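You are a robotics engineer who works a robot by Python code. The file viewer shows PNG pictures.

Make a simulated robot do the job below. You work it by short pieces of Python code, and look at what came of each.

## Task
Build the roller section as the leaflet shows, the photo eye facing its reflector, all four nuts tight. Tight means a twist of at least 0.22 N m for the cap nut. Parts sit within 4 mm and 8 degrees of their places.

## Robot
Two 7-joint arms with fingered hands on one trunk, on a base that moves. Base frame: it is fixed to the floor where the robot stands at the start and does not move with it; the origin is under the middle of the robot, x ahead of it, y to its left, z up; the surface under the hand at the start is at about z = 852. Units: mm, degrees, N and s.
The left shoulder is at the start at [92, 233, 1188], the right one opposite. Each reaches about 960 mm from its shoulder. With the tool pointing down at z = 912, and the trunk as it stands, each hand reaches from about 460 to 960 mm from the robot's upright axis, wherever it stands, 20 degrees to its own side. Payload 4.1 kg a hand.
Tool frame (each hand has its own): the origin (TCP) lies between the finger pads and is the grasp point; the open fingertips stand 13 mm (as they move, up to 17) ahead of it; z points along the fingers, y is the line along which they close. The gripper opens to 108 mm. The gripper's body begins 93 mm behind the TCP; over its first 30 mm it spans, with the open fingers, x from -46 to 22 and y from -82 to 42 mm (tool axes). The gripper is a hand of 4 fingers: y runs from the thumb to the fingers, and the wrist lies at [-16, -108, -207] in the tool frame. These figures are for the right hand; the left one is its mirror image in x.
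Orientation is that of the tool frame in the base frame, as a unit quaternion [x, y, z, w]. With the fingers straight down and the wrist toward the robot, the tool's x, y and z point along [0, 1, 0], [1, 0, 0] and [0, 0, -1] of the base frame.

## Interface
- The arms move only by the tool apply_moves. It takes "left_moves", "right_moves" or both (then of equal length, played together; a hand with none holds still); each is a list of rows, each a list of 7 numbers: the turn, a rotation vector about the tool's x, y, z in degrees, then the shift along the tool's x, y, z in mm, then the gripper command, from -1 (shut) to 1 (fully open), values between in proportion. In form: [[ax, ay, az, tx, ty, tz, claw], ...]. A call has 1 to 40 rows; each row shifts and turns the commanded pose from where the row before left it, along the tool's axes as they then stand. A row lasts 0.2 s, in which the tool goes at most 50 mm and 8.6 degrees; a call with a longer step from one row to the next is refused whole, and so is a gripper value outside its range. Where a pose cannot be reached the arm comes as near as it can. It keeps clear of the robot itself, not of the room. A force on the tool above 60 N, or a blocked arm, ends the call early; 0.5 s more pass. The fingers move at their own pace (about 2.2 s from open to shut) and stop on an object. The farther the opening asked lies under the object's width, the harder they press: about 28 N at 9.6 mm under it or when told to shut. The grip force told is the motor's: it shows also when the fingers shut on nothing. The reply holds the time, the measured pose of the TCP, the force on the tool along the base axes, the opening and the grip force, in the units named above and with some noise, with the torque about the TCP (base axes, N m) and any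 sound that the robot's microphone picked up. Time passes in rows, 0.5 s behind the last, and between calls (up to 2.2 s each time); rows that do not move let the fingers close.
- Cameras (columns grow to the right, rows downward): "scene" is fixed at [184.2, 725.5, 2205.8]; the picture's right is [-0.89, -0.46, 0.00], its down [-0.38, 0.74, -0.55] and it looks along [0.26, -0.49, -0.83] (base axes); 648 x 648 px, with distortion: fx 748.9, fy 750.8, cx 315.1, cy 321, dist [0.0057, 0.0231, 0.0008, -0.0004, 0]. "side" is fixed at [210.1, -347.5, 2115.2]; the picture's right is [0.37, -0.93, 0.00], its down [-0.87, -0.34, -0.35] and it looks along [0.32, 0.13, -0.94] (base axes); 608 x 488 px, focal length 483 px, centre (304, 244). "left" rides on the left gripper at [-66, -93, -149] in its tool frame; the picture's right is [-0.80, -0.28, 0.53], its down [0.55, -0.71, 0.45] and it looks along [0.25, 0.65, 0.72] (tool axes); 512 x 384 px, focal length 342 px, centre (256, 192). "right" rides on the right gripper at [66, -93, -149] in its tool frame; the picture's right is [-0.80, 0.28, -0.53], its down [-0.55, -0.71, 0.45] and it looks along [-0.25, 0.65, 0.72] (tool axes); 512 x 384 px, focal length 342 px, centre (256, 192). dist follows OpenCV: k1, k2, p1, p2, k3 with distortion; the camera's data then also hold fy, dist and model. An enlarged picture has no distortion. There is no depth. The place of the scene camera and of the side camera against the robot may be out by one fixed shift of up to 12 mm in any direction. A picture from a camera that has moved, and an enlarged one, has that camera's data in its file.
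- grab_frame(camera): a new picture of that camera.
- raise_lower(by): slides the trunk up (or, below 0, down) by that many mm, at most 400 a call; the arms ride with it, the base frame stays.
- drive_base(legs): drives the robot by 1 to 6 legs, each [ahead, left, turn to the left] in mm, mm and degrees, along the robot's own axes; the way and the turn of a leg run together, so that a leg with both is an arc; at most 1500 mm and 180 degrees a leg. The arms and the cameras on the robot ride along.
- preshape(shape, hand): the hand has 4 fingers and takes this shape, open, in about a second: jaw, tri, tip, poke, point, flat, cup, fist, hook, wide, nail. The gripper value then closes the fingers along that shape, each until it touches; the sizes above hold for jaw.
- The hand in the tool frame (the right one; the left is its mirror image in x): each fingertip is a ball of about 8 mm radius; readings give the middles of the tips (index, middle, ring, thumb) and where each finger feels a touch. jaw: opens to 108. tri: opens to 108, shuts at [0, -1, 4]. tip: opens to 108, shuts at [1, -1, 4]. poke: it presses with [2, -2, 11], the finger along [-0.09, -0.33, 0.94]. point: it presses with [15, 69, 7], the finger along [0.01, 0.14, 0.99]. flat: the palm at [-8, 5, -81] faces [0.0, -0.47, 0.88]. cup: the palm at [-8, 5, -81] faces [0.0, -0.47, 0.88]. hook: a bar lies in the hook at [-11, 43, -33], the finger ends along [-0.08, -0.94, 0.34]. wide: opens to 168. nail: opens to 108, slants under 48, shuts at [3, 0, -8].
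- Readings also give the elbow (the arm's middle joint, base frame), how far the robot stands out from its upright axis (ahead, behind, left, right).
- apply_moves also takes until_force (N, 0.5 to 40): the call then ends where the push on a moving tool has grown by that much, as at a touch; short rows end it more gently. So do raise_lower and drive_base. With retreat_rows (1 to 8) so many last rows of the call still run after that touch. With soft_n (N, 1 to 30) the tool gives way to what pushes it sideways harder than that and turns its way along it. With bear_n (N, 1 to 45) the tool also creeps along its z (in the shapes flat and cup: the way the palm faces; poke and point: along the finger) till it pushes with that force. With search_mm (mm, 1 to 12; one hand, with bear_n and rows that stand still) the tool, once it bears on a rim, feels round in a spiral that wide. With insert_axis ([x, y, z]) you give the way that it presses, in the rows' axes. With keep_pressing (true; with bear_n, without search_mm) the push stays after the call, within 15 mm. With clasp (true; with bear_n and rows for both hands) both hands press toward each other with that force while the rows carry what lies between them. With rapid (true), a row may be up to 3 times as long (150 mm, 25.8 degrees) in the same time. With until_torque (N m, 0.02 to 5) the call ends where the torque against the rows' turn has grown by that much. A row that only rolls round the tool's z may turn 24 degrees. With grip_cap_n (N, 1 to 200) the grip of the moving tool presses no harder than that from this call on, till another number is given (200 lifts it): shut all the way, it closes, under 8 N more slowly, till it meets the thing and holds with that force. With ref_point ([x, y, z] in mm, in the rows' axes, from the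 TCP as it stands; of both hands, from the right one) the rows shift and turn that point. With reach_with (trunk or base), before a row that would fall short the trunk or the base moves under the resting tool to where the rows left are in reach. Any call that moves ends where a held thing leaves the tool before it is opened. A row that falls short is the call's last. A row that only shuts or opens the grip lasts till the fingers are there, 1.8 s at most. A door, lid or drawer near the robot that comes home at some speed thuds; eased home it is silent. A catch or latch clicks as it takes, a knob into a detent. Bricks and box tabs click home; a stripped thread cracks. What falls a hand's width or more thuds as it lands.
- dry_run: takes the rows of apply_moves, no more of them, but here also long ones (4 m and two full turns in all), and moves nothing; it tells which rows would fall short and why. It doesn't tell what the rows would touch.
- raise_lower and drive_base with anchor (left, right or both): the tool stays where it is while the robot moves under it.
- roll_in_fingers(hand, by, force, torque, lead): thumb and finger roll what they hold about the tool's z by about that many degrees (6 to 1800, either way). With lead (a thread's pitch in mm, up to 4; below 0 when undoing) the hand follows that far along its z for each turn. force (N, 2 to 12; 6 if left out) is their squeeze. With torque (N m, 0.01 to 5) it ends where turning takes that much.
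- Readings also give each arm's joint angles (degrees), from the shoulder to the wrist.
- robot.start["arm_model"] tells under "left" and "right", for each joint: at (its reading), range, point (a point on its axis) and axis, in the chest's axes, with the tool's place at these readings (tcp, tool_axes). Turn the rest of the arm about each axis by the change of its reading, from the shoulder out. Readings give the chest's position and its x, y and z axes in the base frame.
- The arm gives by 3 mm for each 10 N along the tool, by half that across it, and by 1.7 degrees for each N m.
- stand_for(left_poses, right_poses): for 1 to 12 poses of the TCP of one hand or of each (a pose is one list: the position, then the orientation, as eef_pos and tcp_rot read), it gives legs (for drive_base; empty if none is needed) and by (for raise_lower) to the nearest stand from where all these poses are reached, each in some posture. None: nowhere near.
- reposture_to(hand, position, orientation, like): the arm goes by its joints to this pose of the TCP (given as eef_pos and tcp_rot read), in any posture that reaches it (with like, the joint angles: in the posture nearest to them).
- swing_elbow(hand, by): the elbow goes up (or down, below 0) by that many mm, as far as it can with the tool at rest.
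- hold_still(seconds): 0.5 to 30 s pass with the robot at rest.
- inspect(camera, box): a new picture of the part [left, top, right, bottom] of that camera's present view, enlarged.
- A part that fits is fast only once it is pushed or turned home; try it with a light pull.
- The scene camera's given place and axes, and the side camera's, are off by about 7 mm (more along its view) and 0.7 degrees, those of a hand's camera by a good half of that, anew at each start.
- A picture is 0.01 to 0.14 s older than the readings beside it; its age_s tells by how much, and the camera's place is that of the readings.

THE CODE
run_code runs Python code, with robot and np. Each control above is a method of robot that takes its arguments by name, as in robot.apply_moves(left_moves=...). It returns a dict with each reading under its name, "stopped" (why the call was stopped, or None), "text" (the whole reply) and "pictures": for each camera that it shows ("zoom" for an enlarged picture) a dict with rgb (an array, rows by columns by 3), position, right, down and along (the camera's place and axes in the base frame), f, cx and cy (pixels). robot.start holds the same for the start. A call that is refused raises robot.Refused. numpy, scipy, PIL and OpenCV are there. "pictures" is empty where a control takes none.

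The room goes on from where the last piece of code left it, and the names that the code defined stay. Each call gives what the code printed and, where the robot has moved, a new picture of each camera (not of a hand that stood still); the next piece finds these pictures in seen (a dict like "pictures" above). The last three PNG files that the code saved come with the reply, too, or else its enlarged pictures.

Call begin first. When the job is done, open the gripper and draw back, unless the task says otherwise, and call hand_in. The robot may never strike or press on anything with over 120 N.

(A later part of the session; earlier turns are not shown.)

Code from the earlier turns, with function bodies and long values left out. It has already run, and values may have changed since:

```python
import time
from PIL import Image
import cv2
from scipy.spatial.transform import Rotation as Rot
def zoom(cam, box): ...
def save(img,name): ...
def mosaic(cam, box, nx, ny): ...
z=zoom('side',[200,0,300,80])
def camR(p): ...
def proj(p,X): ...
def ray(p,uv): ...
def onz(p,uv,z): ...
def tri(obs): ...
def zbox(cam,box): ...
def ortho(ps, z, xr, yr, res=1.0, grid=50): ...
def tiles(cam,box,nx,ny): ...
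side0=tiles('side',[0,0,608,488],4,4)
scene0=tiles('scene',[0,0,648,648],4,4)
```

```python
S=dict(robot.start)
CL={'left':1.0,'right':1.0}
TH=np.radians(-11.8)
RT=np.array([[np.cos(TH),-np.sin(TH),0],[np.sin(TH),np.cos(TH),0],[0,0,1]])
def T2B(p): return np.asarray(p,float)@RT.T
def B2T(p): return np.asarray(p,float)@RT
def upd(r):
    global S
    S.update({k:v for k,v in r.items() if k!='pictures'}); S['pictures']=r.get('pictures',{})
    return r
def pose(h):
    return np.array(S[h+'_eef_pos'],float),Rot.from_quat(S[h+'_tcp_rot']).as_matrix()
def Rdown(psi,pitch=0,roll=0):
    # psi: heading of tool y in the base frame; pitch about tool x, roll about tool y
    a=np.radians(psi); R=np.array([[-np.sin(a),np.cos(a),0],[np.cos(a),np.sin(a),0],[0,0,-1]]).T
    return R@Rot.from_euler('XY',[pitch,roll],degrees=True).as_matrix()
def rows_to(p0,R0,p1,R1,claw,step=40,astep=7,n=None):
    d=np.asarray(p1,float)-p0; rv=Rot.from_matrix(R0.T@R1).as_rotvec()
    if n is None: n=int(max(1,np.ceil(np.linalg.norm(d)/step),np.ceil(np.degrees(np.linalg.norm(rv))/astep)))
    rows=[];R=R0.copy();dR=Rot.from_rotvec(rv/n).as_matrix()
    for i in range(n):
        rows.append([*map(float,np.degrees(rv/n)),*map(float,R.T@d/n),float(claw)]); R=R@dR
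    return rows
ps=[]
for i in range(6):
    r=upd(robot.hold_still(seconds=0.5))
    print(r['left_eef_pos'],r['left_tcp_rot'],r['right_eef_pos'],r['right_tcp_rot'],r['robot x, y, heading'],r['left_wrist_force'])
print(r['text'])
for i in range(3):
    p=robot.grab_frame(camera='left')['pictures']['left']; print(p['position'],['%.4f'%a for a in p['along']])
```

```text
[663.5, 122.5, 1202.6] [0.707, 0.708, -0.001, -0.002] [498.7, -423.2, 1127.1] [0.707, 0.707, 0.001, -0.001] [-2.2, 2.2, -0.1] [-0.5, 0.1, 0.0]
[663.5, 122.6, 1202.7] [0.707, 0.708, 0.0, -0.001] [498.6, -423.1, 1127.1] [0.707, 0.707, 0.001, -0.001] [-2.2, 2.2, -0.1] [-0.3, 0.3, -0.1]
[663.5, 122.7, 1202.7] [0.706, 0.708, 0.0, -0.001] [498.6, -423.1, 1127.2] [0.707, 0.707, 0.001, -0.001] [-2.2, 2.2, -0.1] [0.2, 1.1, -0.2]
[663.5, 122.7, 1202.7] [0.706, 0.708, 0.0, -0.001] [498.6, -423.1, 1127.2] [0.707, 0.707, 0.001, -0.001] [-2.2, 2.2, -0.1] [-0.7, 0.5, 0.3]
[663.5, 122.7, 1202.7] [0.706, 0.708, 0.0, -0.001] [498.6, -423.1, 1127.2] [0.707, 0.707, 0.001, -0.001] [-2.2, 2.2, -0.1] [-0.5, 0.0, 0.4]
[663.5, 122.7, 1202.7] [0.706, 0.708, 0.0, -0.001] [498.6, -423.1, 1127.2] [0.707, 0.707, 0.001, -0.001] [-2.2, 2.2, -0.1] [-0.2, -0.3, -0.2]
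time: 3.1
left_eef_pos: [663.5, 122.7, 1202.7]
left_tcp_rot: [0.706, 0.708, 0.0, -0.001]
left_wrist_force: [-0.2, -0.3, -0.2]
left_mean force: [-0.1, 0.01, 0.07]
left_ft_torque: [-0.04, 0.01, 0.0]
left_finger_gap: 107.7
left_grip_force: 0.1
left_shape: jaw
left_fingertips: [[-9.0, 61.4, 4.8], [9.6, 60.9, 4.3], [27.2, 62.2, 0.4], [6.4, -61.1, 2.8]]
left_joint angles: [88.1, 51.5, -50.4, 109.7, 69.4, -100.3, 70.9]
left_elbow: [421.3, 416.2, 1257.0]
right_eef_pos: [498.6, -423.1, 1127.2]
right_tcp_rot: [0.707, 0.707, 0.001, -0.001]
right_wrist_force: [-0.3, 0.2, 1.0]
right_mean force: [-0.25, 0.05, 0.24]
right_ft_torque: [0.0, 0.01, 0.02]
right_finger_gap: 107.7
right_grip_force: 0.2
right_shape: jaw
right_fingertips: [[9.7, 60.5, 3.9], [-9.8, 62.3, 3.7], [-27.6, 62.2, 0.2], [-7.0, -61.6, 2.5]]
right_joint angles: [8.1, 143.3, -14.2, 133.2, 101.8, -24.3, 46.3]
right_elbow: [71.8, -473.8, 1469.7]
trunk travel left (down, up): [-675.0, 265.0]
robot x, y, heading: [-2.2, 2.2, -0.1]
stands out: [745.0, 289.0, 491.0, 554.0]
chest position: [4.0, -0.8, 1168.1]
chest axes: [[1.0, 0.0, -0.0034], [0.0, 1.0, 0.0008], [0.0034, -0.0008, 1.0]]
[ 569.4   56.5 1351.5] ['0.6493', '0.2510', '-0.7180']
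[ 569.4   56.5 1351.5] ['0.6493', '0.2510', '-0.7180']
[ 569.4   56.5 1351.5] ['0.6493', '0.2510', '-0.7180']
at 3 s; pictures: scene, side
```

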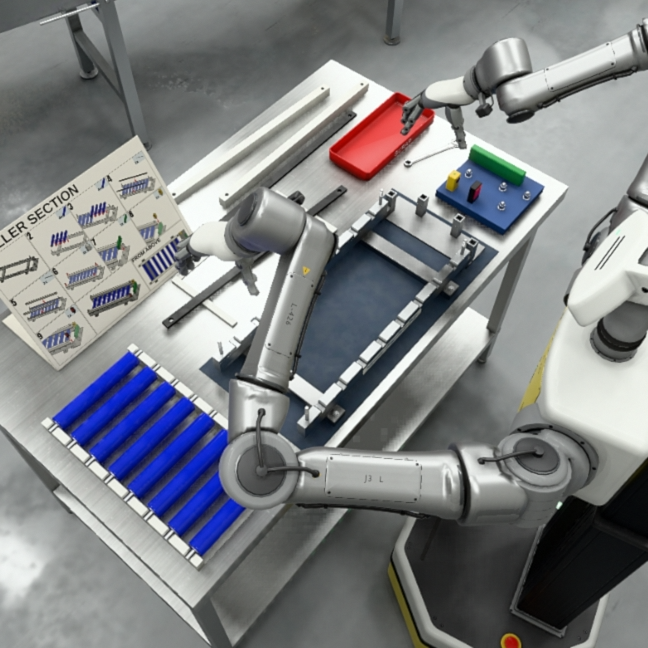

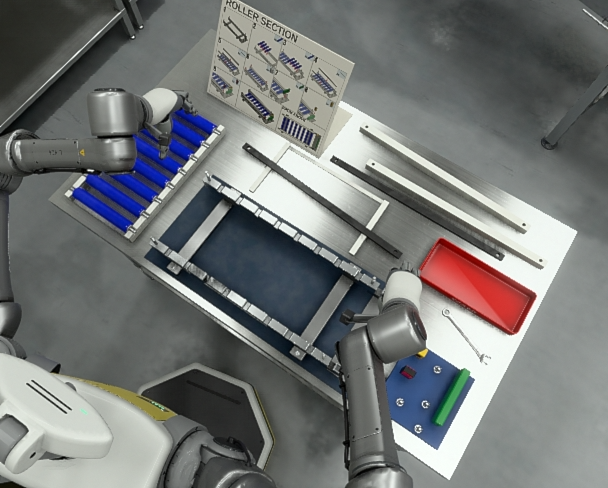

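```python
CMD={h:pose(h) for h in ('left','right')}
def dry(h,p,R,frm=None):
    p0,R0=frm or pose(h)
    rows=rows_to(p0,R0,p,R,CL[h],step=45,astep=8)
    return robot.dry_run(**{h+'_moves':rows[:40]})
r=dry('left',[600,250,1100],Rdown(-100)); print(r)
r=dry('left',T2B([440,490,920]),Rdown(-12)); print(r['text'])
r=dry('left',T2B([835,485,920]),Rdown(-12)); print(r['text'])
for v in (245,100,-50,-230):
    r=dry('left',T2B([545,v,920]),Rdown(-102)); print(v,r['text'])
```

```text
{'stopped': None, 'text': 'every row is in reach\nleft fingertips at the last pose, as now bent (base frame): [[579.0, 193.0, 1096.0], [598.0, 190.0, 1096.0], [615.0, 186.0, 1100.0], [616.0, 310.0, 1098.0]]', 'every row is in reach': '', 'left fingertips at the last pose, as now bent (base frame)': [[579.0, 193.0, 1096.0], [598.0, 190.0, 1096.0], [615.0, 186.0, 1100.0], [616.0, 310.0, 1098.0]], 'pictures': {}}
every row is in reach
left fingertips at the last pose, as now bent (base frame): [[588.0, 369.0, 916.0], [592.0, 388.0, 916.0], [597.0, 405.0, 920.0], [472.0, 411.0, 917.0]]
every row is in reach
left fingertips at the last pose, as now bent (base frame): [[973.0, 283.0, 916.0], [977.0, 301.0, 916.0], [982.0, 319.0, 920.0], [857.0, 324.0, 918.0]]
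245 every row is in reach
left fingertips at the last pose, as now bent (base frame): [[560.0, 72.0, 916.0], [579.0, 68.0, 916.0], [596.0, 63.0, 920.0], [602.0, 188.0, 918.0]]
100 every row is in reach
left fingertips at the last pose, as now bent (base frame): [[531.0, -70.0, 917.0], [549.0, -74.0, 917.0], [567.0, -79.0, 921.0], [572.0, 46.0, 919.0]]
-50 every row is in reach
left fingertips at the last pose, as now bent (base frame): [[500.0, -217.0, 917.0], [518.0, -221.0, 917.0], [536.0, -226.0, 921.0], [541.0, -101.0, 919.0]]
-230 every row is in reach
left fingertips at the last pose, as now bent (base frame): [[463.0, -393.0, 917.0], [481.0, -397.0, 917.0], [498.0, -402.0, 921.0], [504.0, -277.0, 919.0]]
at 3 s; pictures: scene, side
```

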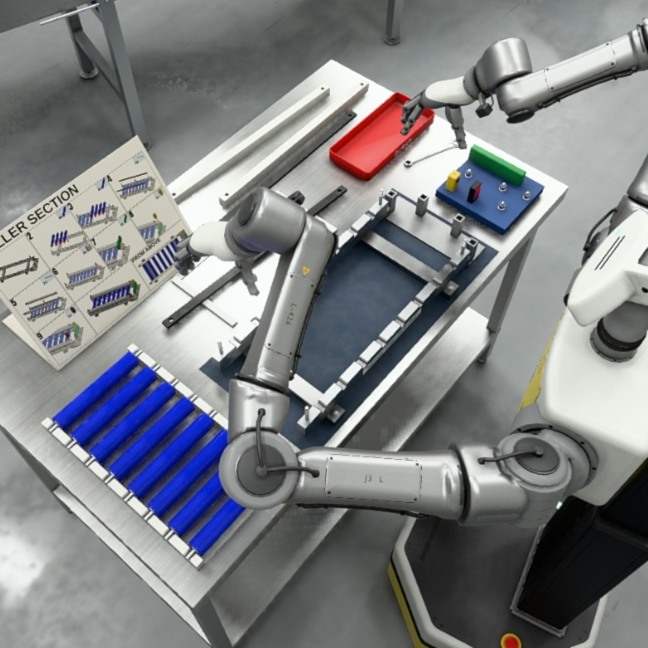

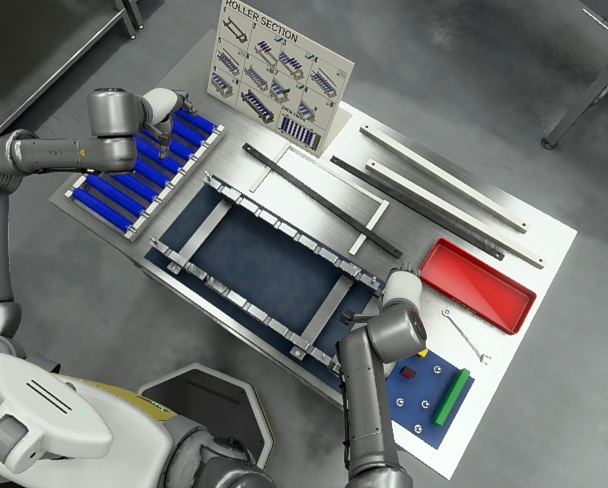

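```python
def check(h,rows):
    r=robot.dry_run(**{h+'_moves':rows})
    if 'every row is in reach' not in r['text']:
        raise RuntimeError('dry run: '+r['text'])
def go(h,p=None,R=None,claw=None,step=40,astep=7,n=None,chk=True,still=0,**kw):
    p0,R0=CMD[h]
    pm,Rm=pose(h)
    if p is None: p=p0
    if R is None: R=R0
    if claw is not None: CL[h]=float(claw)
    rows=rows_to(p0,R0,p,R,CL[h],step,astep,n)+[[0,0,0,0,0,0,CL[h]]]*still
    for i in range(0,len(rows),40):
        if chk: check(h,rows[i:i+40])
        r=upd(robot.apply_moves(**{h+'_moves':rows[i:i+40]},**kw))
        if r['stopped']: break
    if r['stopped'] or kw.get('bear_n') or kw.get('soft_n'):
        if r['stopped']: print('STOPPED:',r['stopped'])
        CMD[h]=pose(h)
    else: CMD[h]=(np.array(p,float),R.copy())
    return r
def err(h):
    p,R=pose(h); p0,R0=CMD[h]
    return B2T(p-p0), B2T(np.degrees(Rot.from_matrix(R@R0.T).as_rotvec()))
def st(h):
    p,R=pose(h); e=err(h)
    print(h,'T',B2T(p),'err',e[0],e[1],'F',B2T(S[h+'_wrist_force']),'M',B2T(S[h+'_ft_torque']),'gap',S[h+'_finger_gap'],'grip',S[h+'_grip_force'])
SIZE={'left':(512,384),'right':(512,384),'side':(608,488),'scene':(648,648)}
def big(cam,k=4):
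    W,H=SIZE[cam]; ts=tiles(cam,[0,0,W,H],k,k)
    t0=ts[0]; out=np.zeros((H*k,W*k,3),np.uint8)
    for t in ts:
        ox=t0['cx']-t['cx']; oy=t0['cy']-t['cy']
        assert abs(t['f']-t0['f'])<0.2 and abs(ox-round(ox))<0.25 and abs(oy-round(oy))<0.25,(t['f'],t0['f'],ox,oy)
        ox=int(round(ox)); oy=int(round(oy)); out[oy:oy+H,ox:ox+W]=t['rgb'][:H*k-oy,:W*k-ox]
    p=dict(t0); p['rgb']=out; p['cam']=cam
    if cam in ('left','right'): p['tool']=pose(cam)
    return p
VIEWS=[]
t0=time.time()
VIEWS.append(big('left')); VIEWS.append(big('right')); print(time.time()-t0)
go('left',[560,150,1080],Rdown(-12),still=3); st('left'); VIEWS.append(big('left'))
go('right',[560,-280,1100],Rdown(30),still=3); st('right'); VIEWS.append(big('right'))
save(cv2.resize(VIEWS[-2]['rgb'],None,fx=.5,fy=.5,interpolation=cv2.INTER_AREA),'a.png')
print(S['left_joint angles'],S['right_joint angles'],S['robot x, y, heading'],S['chest position'])
```

```text
36.69367170333862
left T [ 515.21  263.94 1079.7 ] err [-2.28  2.59 -0.3 ] [-0.16 -0.02 -0.09] F [0.25 0.26 0.3 ] M [ 0.02  0.   -0.03] gap 107.7 grip 0.1
right T [ 602.2  -158.81 1101.3 ] err [-3.22  0.76  1.3 ] [-0.25 -0.04 -0.1 ] F [ 0.44  0.81 -0.6 ] M [-0.   -0.03 -0.02] gap 107.7 grip 0.0
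[68.9, 62.9, -47.7, 137.6, 64.3, -91.5, 72.9] [-29.7, 136.5, 33.6, 125.9, 104.7, -28.5, 28.4] [-2.2, 2.2, -0.1] [3.9, -0.3, 1168.5]
at 8 s; pictures: scene, right, left, side, a.png
```

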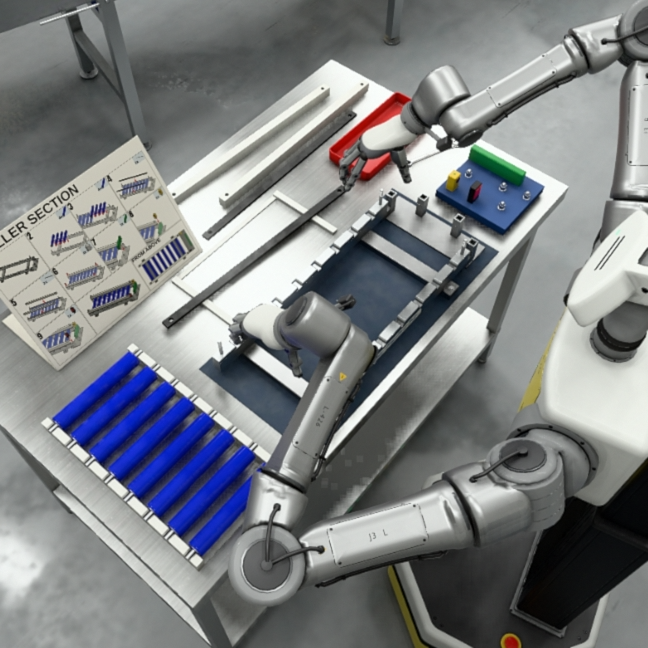

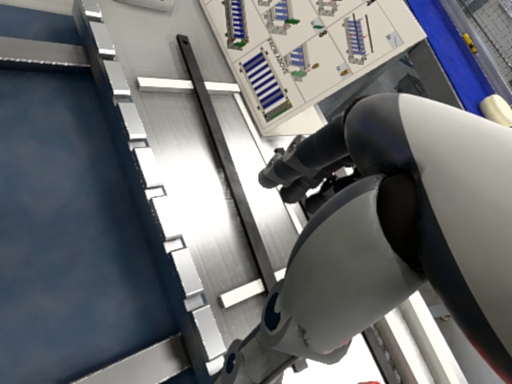

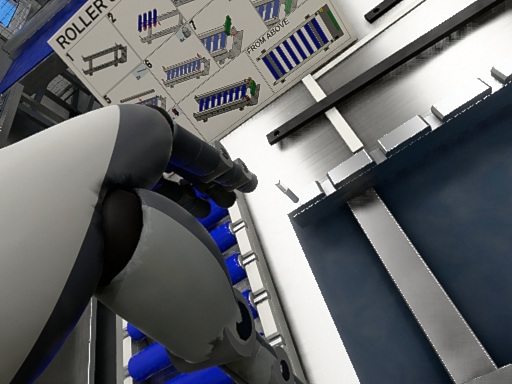

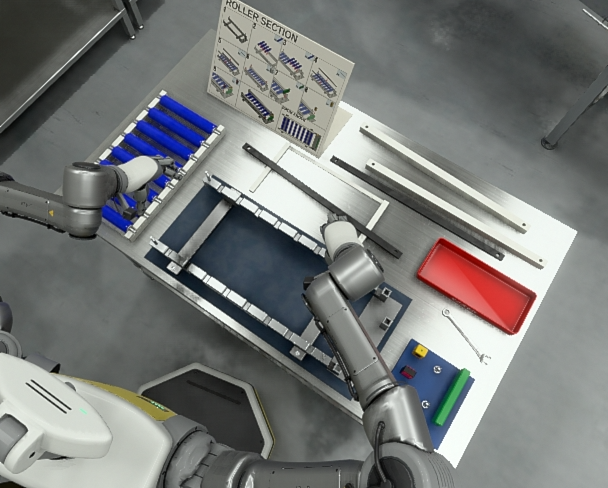

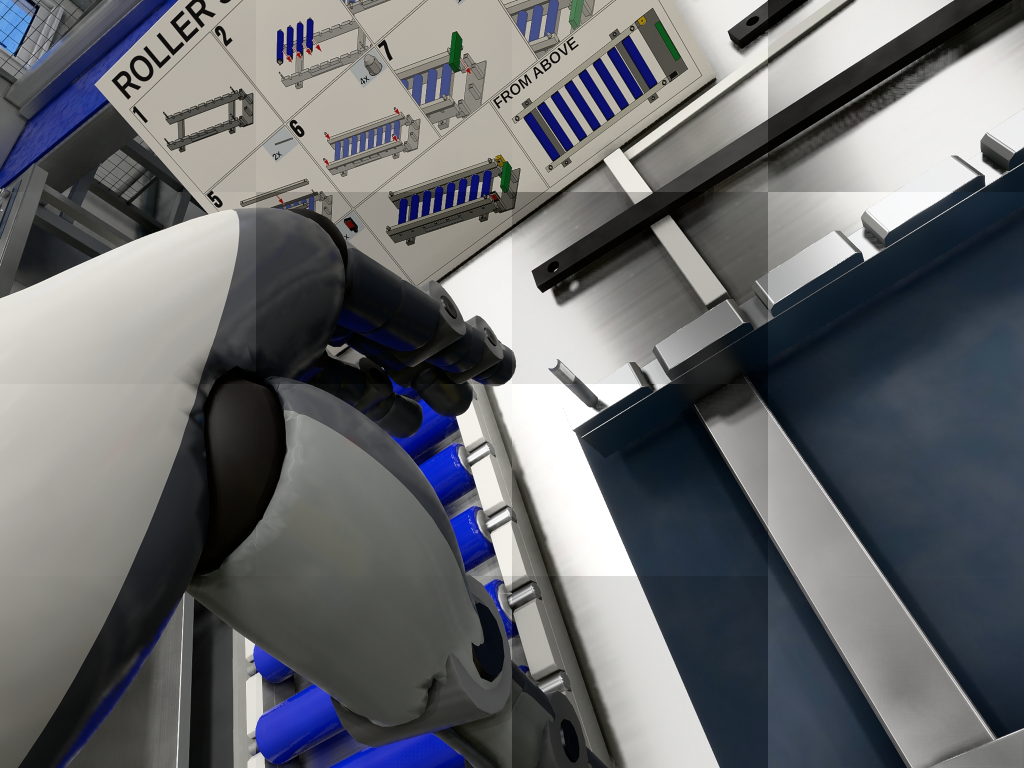

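```python
h='right'
upd(robot.apply_moves(right_moves=[[0,0,0,0,0,0,1]]*3)); st(h)
def fix(h,it=2,tol=0.35,atol=0.12,**kw):
    for i in range(it):
        p,R=pose(h); p1,R1=CMD[h]; e=err(h)
        if np.linalg.norm(e[0])<tol and np.linalg.norm(e[1])<atol: break
        rows=rows_to(p,R,p1,R1,CL[h],step=10,astep=3)+[[0,0,0,0,0,0,CL[h]]]
        r=upd(robot.apply_moves(**{h+'_moves':rows},**kw))
        if r['stopped']: print('STOPPED',r['stopped']); break
fix(h,1); st(h); fix(h,1); st(h)
fix('left',1); st('left')
go(h,[600,-330,1100],still=2); st(h); fix(h,1); st(h)
go(h,R=Rdown(70),still=2); st(h); fix(h,1); st(h)
VIEWS.append(big('right'))
print(S['left_joint angles'],S['right_joint angles'],S['robot x, y, heading'],S['chest position'])
```

```text
right T [ 602.34 -158.47 1101.3 ] err [-3.09  1.09  1.3 ] [-0.25 -0.04 -0.1 ] F [-0.43 -0.4  -0.5 ] M [-0.01  0.02 -0.01] gap 107.7 grip 0.0
right T [ 606.72 -159.4  1097.7 ] err [ 1.29  0.17 -2.3 ] [-0.11  0.04 -0.1 ] F [ 0.18  0.14 -1.  ] M [-0.    0.01  0.  ] gap 107.7 grip 0.1
right T [ 604.99 -158.94 1100.5 ] err [-0.44  0.62  0.5 ] [-0.25 -0.04 -0.1 ] F [ 0.47  0.2  -0.4 ] M [ 0.   -0.02 -0.01] gap 107.7 grip 0.1
left T [ 518.48  260.02 1080.5 ] err [ 0.99 -1.33  0.5 ] [-0.09  0.07 -0.02] F [-0.38 -1.1  -0.4 ] M [-0.02 -0.01 -0.02] gap 107.7 grip 0.2
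right T [ 654.72 -199.94 1102.  ] err [-0.08  0.39  2.  ] [ 0.44 -0.14  0.51] F [-0.19 -0.55  0.5 ] M [-0.02 -0.   -0.02] gap 107.7 grip 0.0
right T [ 654.77 -200.64 1098.3 ] err [-0.04 -0.31 -1.7 ] [-0.14 -0.07 -0.1 ] F [-0.92 -0.5   0.7 ] M [ 0.01 -0.01 -0.03] gap 107.7 grip 0.0
right T [ 654.63 -200.47 1098.4 ] err [-0.18 -0.14 -1.6 ] [-0.46  0.1  -0.17] F [ 1.11  0.54 -0.7 ] M [-0.02 -0.01 -0.01] gap 107.7 grip 0.1
right T [ 654.69 -200.76 1100.3 ] err [-0.11 -0.43  0.3 ] [ 0.34  0.13 -0.15] F [-0.02 -0.41 -0.3 ] M [-0.02 -0.    0.  ] gap 107.7 grip 0.0
[69.3, 62.1, -48.0, 137.1, 64.1, -91.8, 73.0] [-62.0, 136.5, 67.6, 91.3, 147.2, -58.0, -51.9] [-2.2, 2.2, -0.1] [4.2, 0.7, 1168.9]
at 14 s; pictures: scene, right, left, side, 182_zoom.png, 183_zoom.png, 184_zoom.png
```

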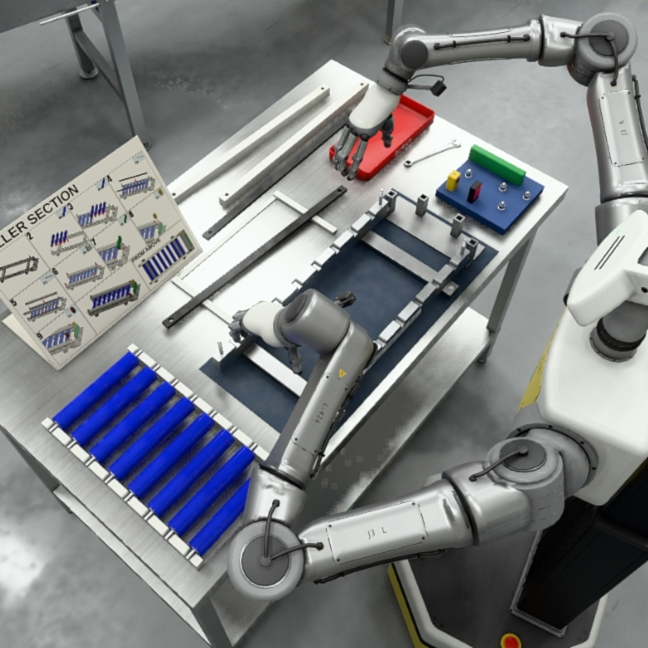

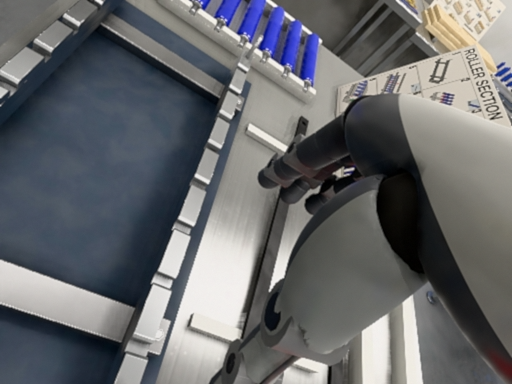

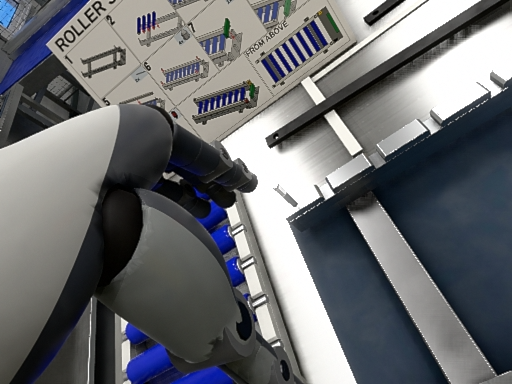

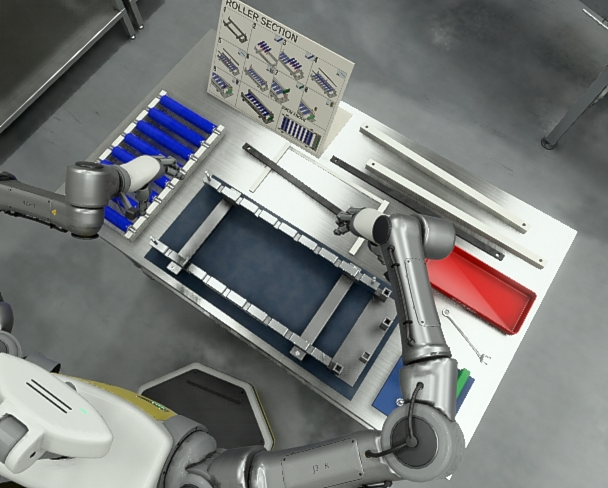

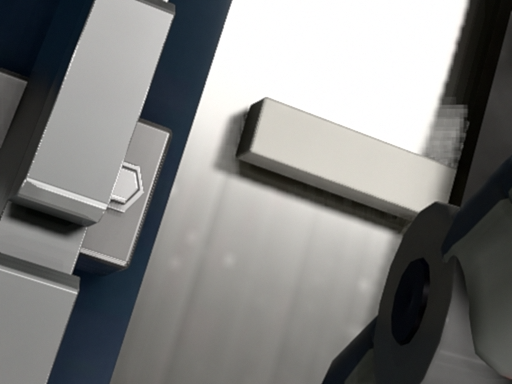

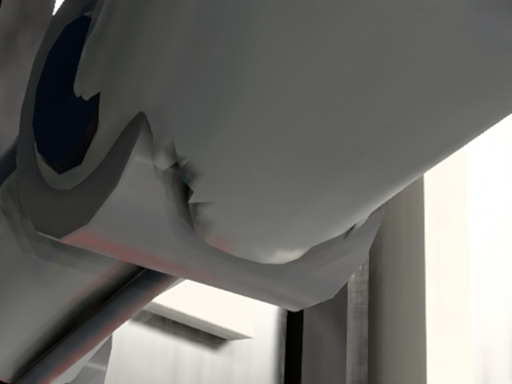

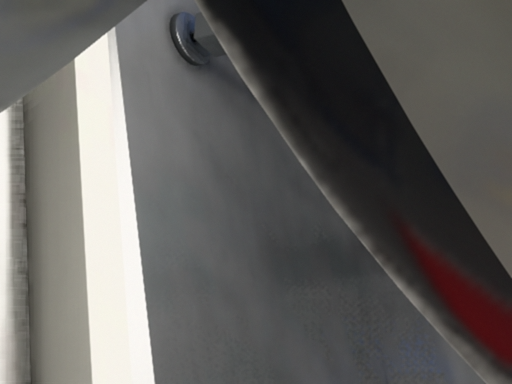

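```python
def fix(h,it=3,tol=0.5,atol=0.15,gain=0.6,**kw):
    for i in range(it):
        p,R=pose(h); p1,R1=CMD[h]; e=err(h)
        if np.linalg.norm(e[0])<tol and np.linalg.norm(e[1])<atol: break
        rv=Rot.from_matrix(R.T@R1).as_rotvec()*gain
        rows=rows_to(p,R,p+(p1-p)*gain,R@Rot.from_rotvec(rv).as_matrix(),CL[h],step=10,astep=3)+[[0,0,0,0,0,0,CL[h]]]
        r=upd(robot.apply_moves(**{h+'_moves':rows},**kw))
        if r['stopped']: print('STOPPED',r['stopped']); break
def view(h,p,R):
    go(h,p,R,still=4); st(h); VIEWS.append(big(h)); print(S[h+'_joint angles'])
view('right',[560,-420,1080],Rdown(20))
view('right',[480,-600,1100],Rdown(-10))
view('left',[600,330,1100],Rdown(-50))
view('left',[520,-50,1080],Rdown(-90))
view('left',[520,200,1050],Rdown(-110))
view('left',[500,560,1120],Rdown(-30))
def small(p,s): return cv2.resize(p['rgb'],None,fx=s,fy=s,interpolation=cv2.INTER_AREA)
save(np.vstack([np.hstack([small(v,.25) for v in VIEWS[-6:-3]]),np.hstack([small(v,.25) for v in VIEWS[-3:]])]),'a.png')
```

```text
right T [ 634.25 -297.08 1081.8 ] err [ 0.2  -0.47  1.8 ] [ 0.11 -0.05 -0.21] F [ 0.07 -0.8   0.7 ] M [-0.02  0.03  0.01] gap 107.7 grip 0.1
[-39.0, 118.6, 40.4, 118.3, 100.2, -40.9, 20.1]
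right T [ 592.77 -487.28 1100.  ] err [0.22 1.88 0.  ] [ 0.37  0.29 -0.23] F [-0.08  0.39 -0.2 ] M [ 0.01  0.   -0.03] gap 107.7 grip 0.0
[-36.3, 93.9, 49.3, 116.0, 83.6, -68.2, 32.4]
left T [ 520.91  443.5  1102.1 ] err [ 1.08 -2.23  2.1 ] [-0.26 -0.02  0.35] F [-0.02 -0.41  0.  ] M [-0.    0.02 -0.04] gap 107.7 grip 0.1
[56.4, 81.5, -32.2, 113.0, 102.7, -70.8, -3.5]
left T [ 517.96   57.64 1078.2 ] err [-1.28  0.24 -1.8 ] [ 0.25 -0.07  0.23] F [ 0.33  0.38 -0.8 ] M [-0.02 -0.    0.03] gap 107.9 grip 0.1
[76.8, 39.5, -48.1, 118.0, 93.4, -74.0, 2.7]
left T [ 469.12  301.2  1050.6 ] err [ 1.01 -0.91  0.6 ] [0.11 0.   0.08] F [-0.44  0.62  0.5 ] M [-0.04  0.03  0.01] gap 107.9 grip 0.0
[60.4, 64.6, -33.6, 115.0, 121.4, -87.4, -44.1]
left T [ 375.7   648.64 1119.3 ] err [ 0.78 -1.78 -0.7 ] [0. 0. 0.] F [-0.45  0.21  0.7 ] M [ 0.01 -0.01 -0.01] gap 107.9 grip 0.1
[29.2, 119.2, -27.9, 103.7, 134.4, -53.2, -28.6]
at 31 s; pictures: scene, right, left, side, a.png
```

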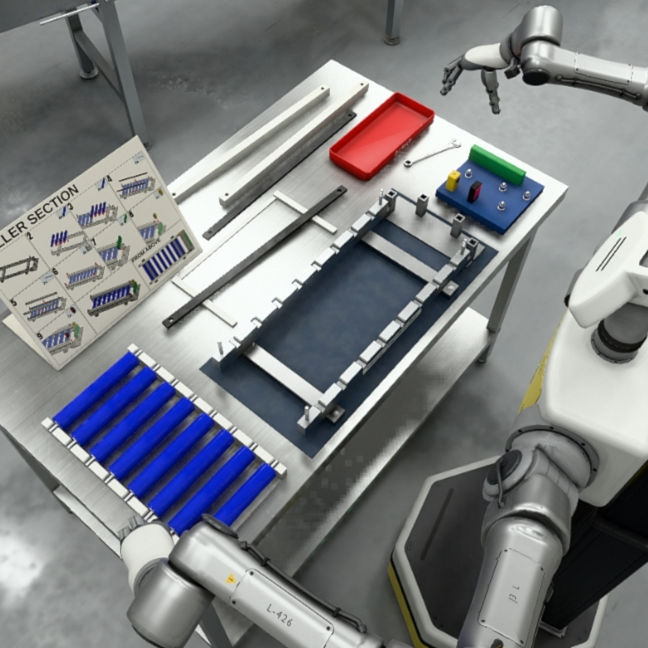

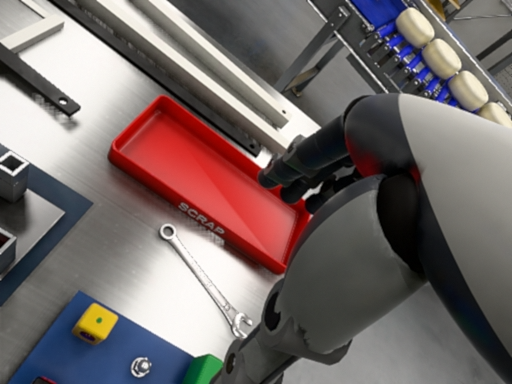

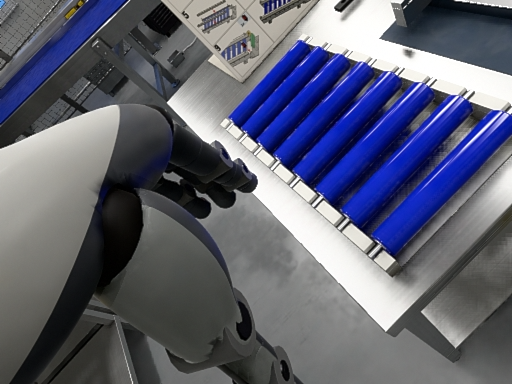

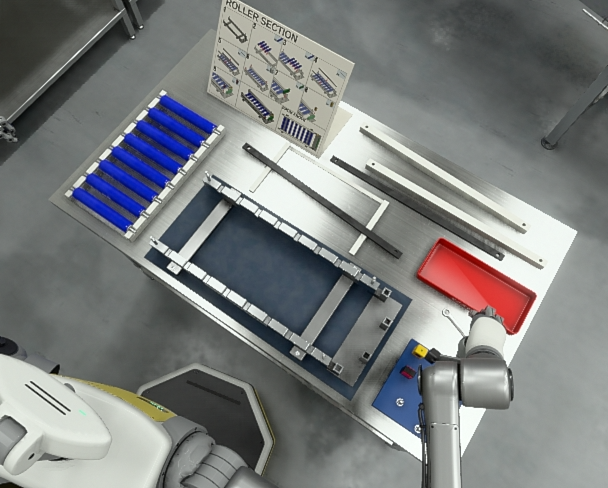

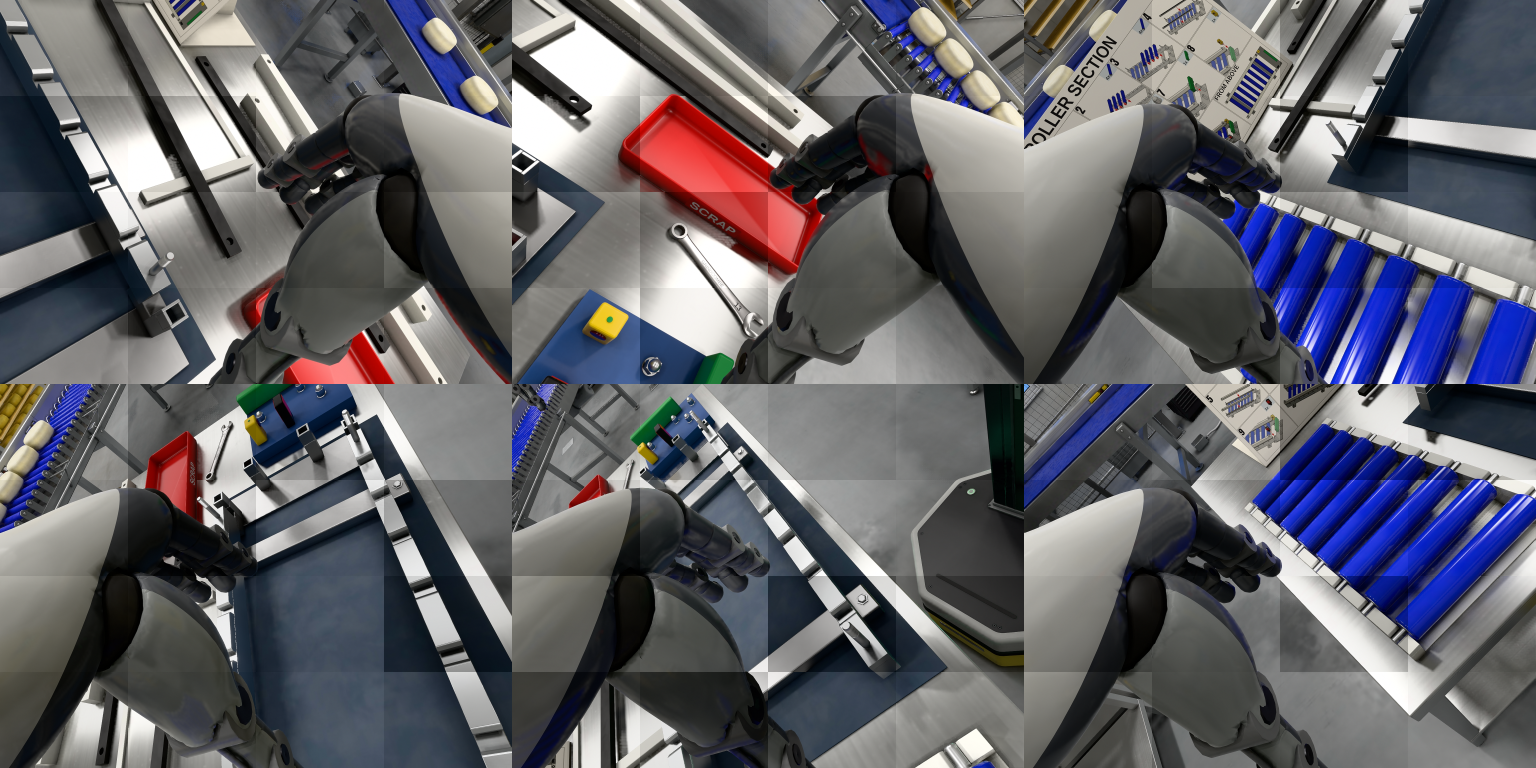

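```python
SIDE=big('side'); 
scene1=tiles('scene',[0,0,648,648],4,4)
for t in scene1[:6]: print(t['f'],t['cx'],t['cy'])
def orthoT(ps,z,ur,vr,res=1.0,grid=50,interp=cv2.INTER_LINEAR):
    if isinstance(ps,dict): ps=[ps]
    us=ur[1]-res*np.arange(int(round((ur[1]-ur[0])/res))); vs=vr[1]-res*np.arange(int(round((vr[1]-vr[0])/res)))
    U,V=np.meshgrid(us,vs,indexing='ij'); P=T2B(np.stack([U,V,np.full_like(U,z)],-1))
    out=np.zeros(U.shape+(3,),np.uint8)
    for p in ps:
        uv=proj(p,P).astype(np.float32); H,W=p['rgb'].shape[:2]
        m=(uv[...,0]>=0)&(uv[...,0]<=W)&(uv[...,1]>=0)&(uv[...,1]<=H)&((P-p['position'])@p['along']>0)
        if not m.any(): continue
        im=cv2.remap(p['rgb'],uv[...,0]-0.5,uv[...,1]-0.5,interp,borderMode=cv2.BORDER_REPLICATE)
        out[m]=im[m]
    if grid:
        o2=out.copy()
        for x in np.arange(np.ceil(ur[0]/grid)*grid,ur[1],grid):
            r=int(round((ur[1]-x)/res)); cv2.line(o2,(0,r),(out.shape[1],r),(255,128,0),1)
        for y in np.arange(np.ceil(vr[0]/grid)*grid,vr[1],grid):
            c=int(round((vr[1]-y)/res)); cv2.line(o2,(c,0),(c,out.shape[0]),(255,128,0),1)
        out=cv2.addWeighted(out,0.65,o2,0.35,0)
        for x in np.arange(np.ceil(ur[0]/grid)*grid,ur[1],grid):
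            r=int(round((ur[1]-x)/res)); cv2.putText(out,str(int(x)),(2,r-2),0,0.4,(255,0,0),1)
        for y in np.arange(np.ceil(vr[0]/grid)*grid,vr[1],grid):
            c=int(round((vr[1]-y)/res)); cv2.putText(out,str(int(y)),(c+2,12),0,0.4,(255,0,0),1)
    return out
save(orthoT(SIDE,852,(350,1200),(-700,700),1.0),'a.png')
save(orthoT(scene1,852,(350,1200),(-700,700),1.0),'b.png')
```

```text
3003.8 1260.7 1282.6
2996.2 612.1 1281.1
2996.2 -35.9 1281.3
3002.3 -684.3 1282.4
3003.8 1261.4 636.0
2996.2 612.1 635.3
at 31 s; pictures: a.png, b.png
```

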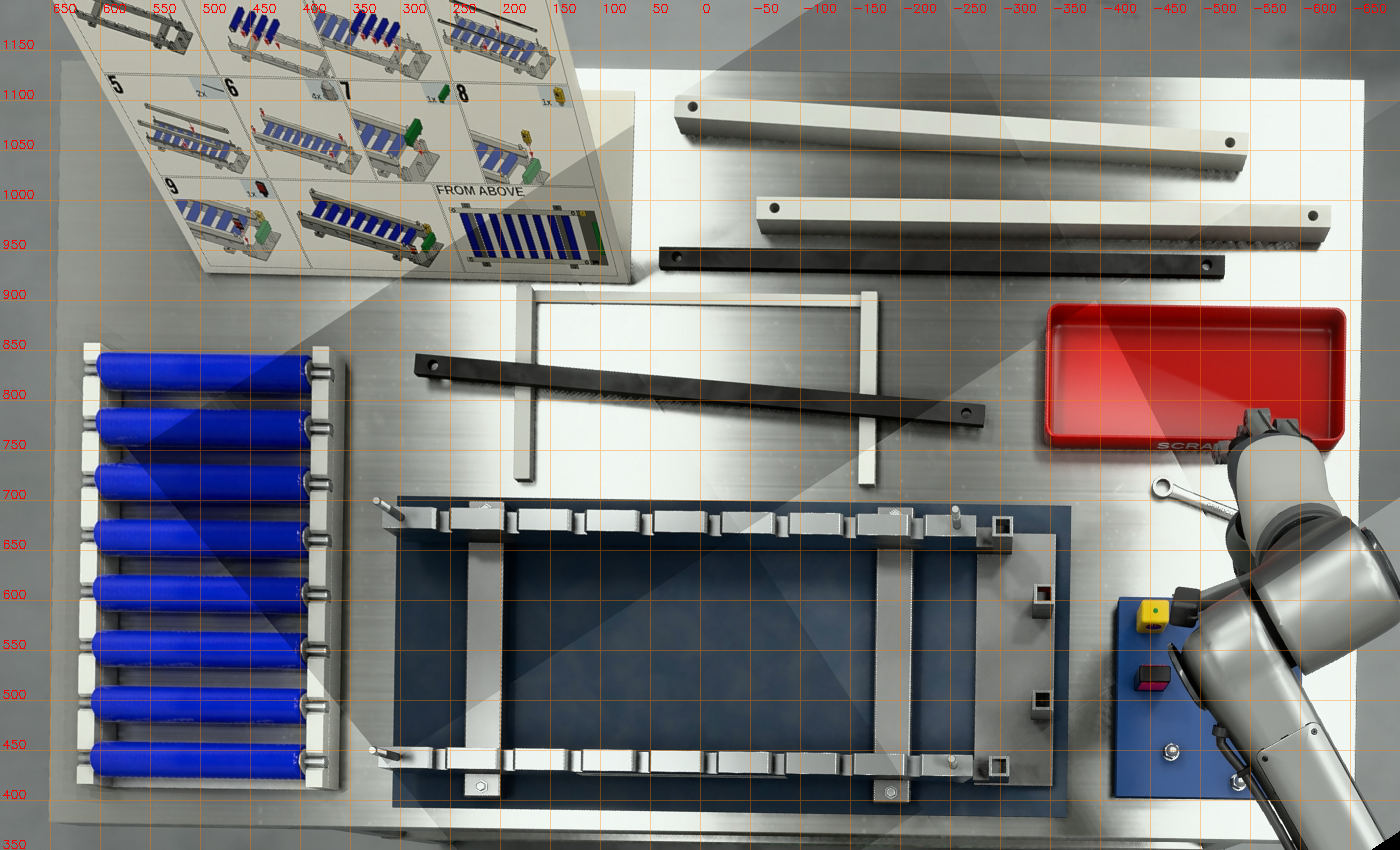

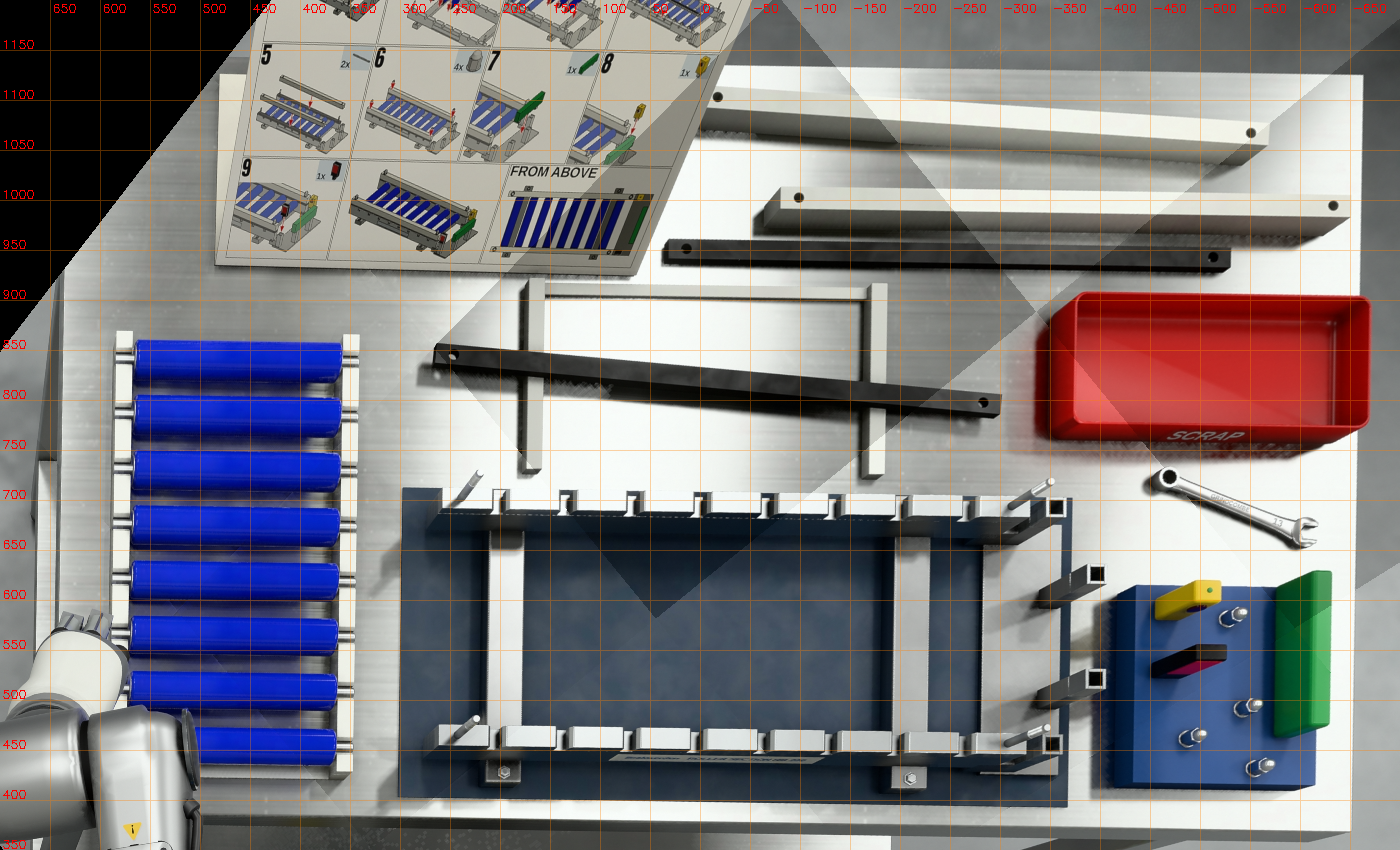

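```python
LM0={'A1':((433,365),(454,354)),'A2':((966,412),(983,402)),'B1':((677,257),(686,248)),'B2':((1207,265),(1213,257)),
'C1':((774,208),(799,197)),'C2':((1313,216),(1333,205)),'D1':((692,106),(718,97)),'D2':((1230,142),(1251,133)),
'sFL':((376,500),(479,472)),'sNL':((372,750),(477,718)),'sFR':((956,508),(1051,481)),'sNR':((952,759),(1046,728)),
'bNL':((481,786),(504,772)),'bNR':((891,792),(910,778)),'kF':((1003,525),(1056,507)),'kN':((999,766),(1053,744)),
'kG1':((1043,594),(1097,574)),'kG2':((1042,700),(1095,678)),'mFL':((398,496),(403,488)),'mNL':((392,807),(398,798)),
'mFR':((1071,506),(1072,498)),'mNR':((1066,817),(1067,807)),'LED':((1155,610),(1210,590)),'ring':((1163,487),(1169,477))}
# one undistorted big scene picture
def merge(ts,f,cx,cy,W,H):
    out=np.zeros((H,W,3),np.uint8); x,y=np.meshgrid((np.arange(W)+.5-cx)/f,(np.arange(H)+.5-cy)/f)
    for t in ts:
        u=(x*t['f']+t['cx']).astype(np.float32); v=(y*t['f']+t['cy']).astype(np.float32); h,w=t['rgb'].shape[:2]
        m=(u>=-2)&(u<=w+2)&(v>=-2)&(v<=h+2)
        out[m]=cv2.remap(t['rgb'],u-.5,v-.5,cv2.INTER_CUBIC,borderMode=cv2.BORDER_REPLICATE)[m]
    p=dict(ts[0]); p.update(rgb=out,f=f,cx=cx,cy=cy); return p
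SCENE=merge(scene1,3000.,1260.,1283.,2592,2592); SCENE['cam']='scene'
LM={}
for k,(a,b) in LM0.items():
    X,e=tri([(SIDE,proj(SIDE,T2B([1200-a[1],700-a[0],852]))),(SCENE,proj(SCENE,T2B([1200-b[1],700-b[0],852])))])
    LM[k]=X; print(k,B2T(X),e)
ALLV=[SIDE,SCENE]+VIEWS
def patch(p,X,half=20,res=.25):
    t=B2T(X); return orthoT(p,t[2],(t[0]-half,t[0]+half),(t[1]-half,t[1]+half),res,grid=0,interp=cv2.INTER_CUBIC)
def sheet(keys,views,half=20,res=1/3,L=None):
    L=L or LM; rows=[]
    for k in keys:
        row=[]
        for i,p in enumerate(views):
            im=patch(p,L[k],half,res); n=im.shape[0]; c=n//2
            cv2.drawMarker(im,(c,c),(255,0,0),cv2.MARKER_CROSS,7,1)
            cv2.putText(im,f'{k} {i}',(2,10),0,0.35,(255,128,0),1); im[-1]=255; im[:,-1]=255; row.append(im)
        rows.append(np.hstack(row))
    return np.vstack(rows)
ks=list(LM)
save(sheet(ks[:12],ALLV),'a.png'); save(sheet(ks[12:],ALLV),'b.png'); print([v['cam'] for v in ALLV])
```

```text
A1 [826.27 256.04 879.07] [3.01, 3.01]
A2 [ 782.24 -265.96  873.99] [2.96, 2.96]
B1 [940.12  20.85 864.04] [3.11, 3.11]
B2 [ 934.51 -505.47  859.36] [3.01, 3.01]
C1 [977.2  -78.9  883.47] [2.66, 2.66]
C2 [ 973.46 -606.54  877.07] [3.1, 3.1]
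D1 [1075.1     0.66  884.45] [1.77, 1.77]
D2 [1044.16 -524.99  878.41] [2.15, 2.15]
sFL [663.62 266.98 970.39] [3.18, 3.18]
sNL [437.48 269.44 973.07] [4.16, 4.16]
sFR [ 658.12 -259.03  965.09] [3.2, 3.2]
sNR [ 430.68 -255.03  965.23] [4.48, 4.48]
bNL [414.82 207.82 882.41] [4.22, 4.22]
bNR [ 409.81 -192.11  878.2 ] [4.63, 4.63]
kF [ 657.41 -302.08  917.98] [3.13, 3.13]
kN [ 429.95 -297.88  920.51] [4.57, 4.57]
kG1 [ 592.24 -339.78  919.7 ] [3.85, 3.85]
kG2 [ 492.8  -338.6   919.28] [4.74, 4.74]
mFL [704.6  299.44 859.84] [3.15, 3.15]
mNL [395.7  304.57 861.5 ] [3.67, 3.67]
mFR [ 697.11 -370.22  853.95] [3.64, 3.64]
mNR [ 387.31 -364.72  855.77] [4.74, 4.74]
LED [ 576.53 -445.65  921.33] [3.7, 3.7]
ring [ 714.34 -461.25  860.33] [4.07, 4.07]
['side', 'scene', 'left', 'right', 'left', 'right', 'right', 'right', 'right', 'left', 'left', 'left', 'left']
at 31 s; pictures: a.png, b.png
```

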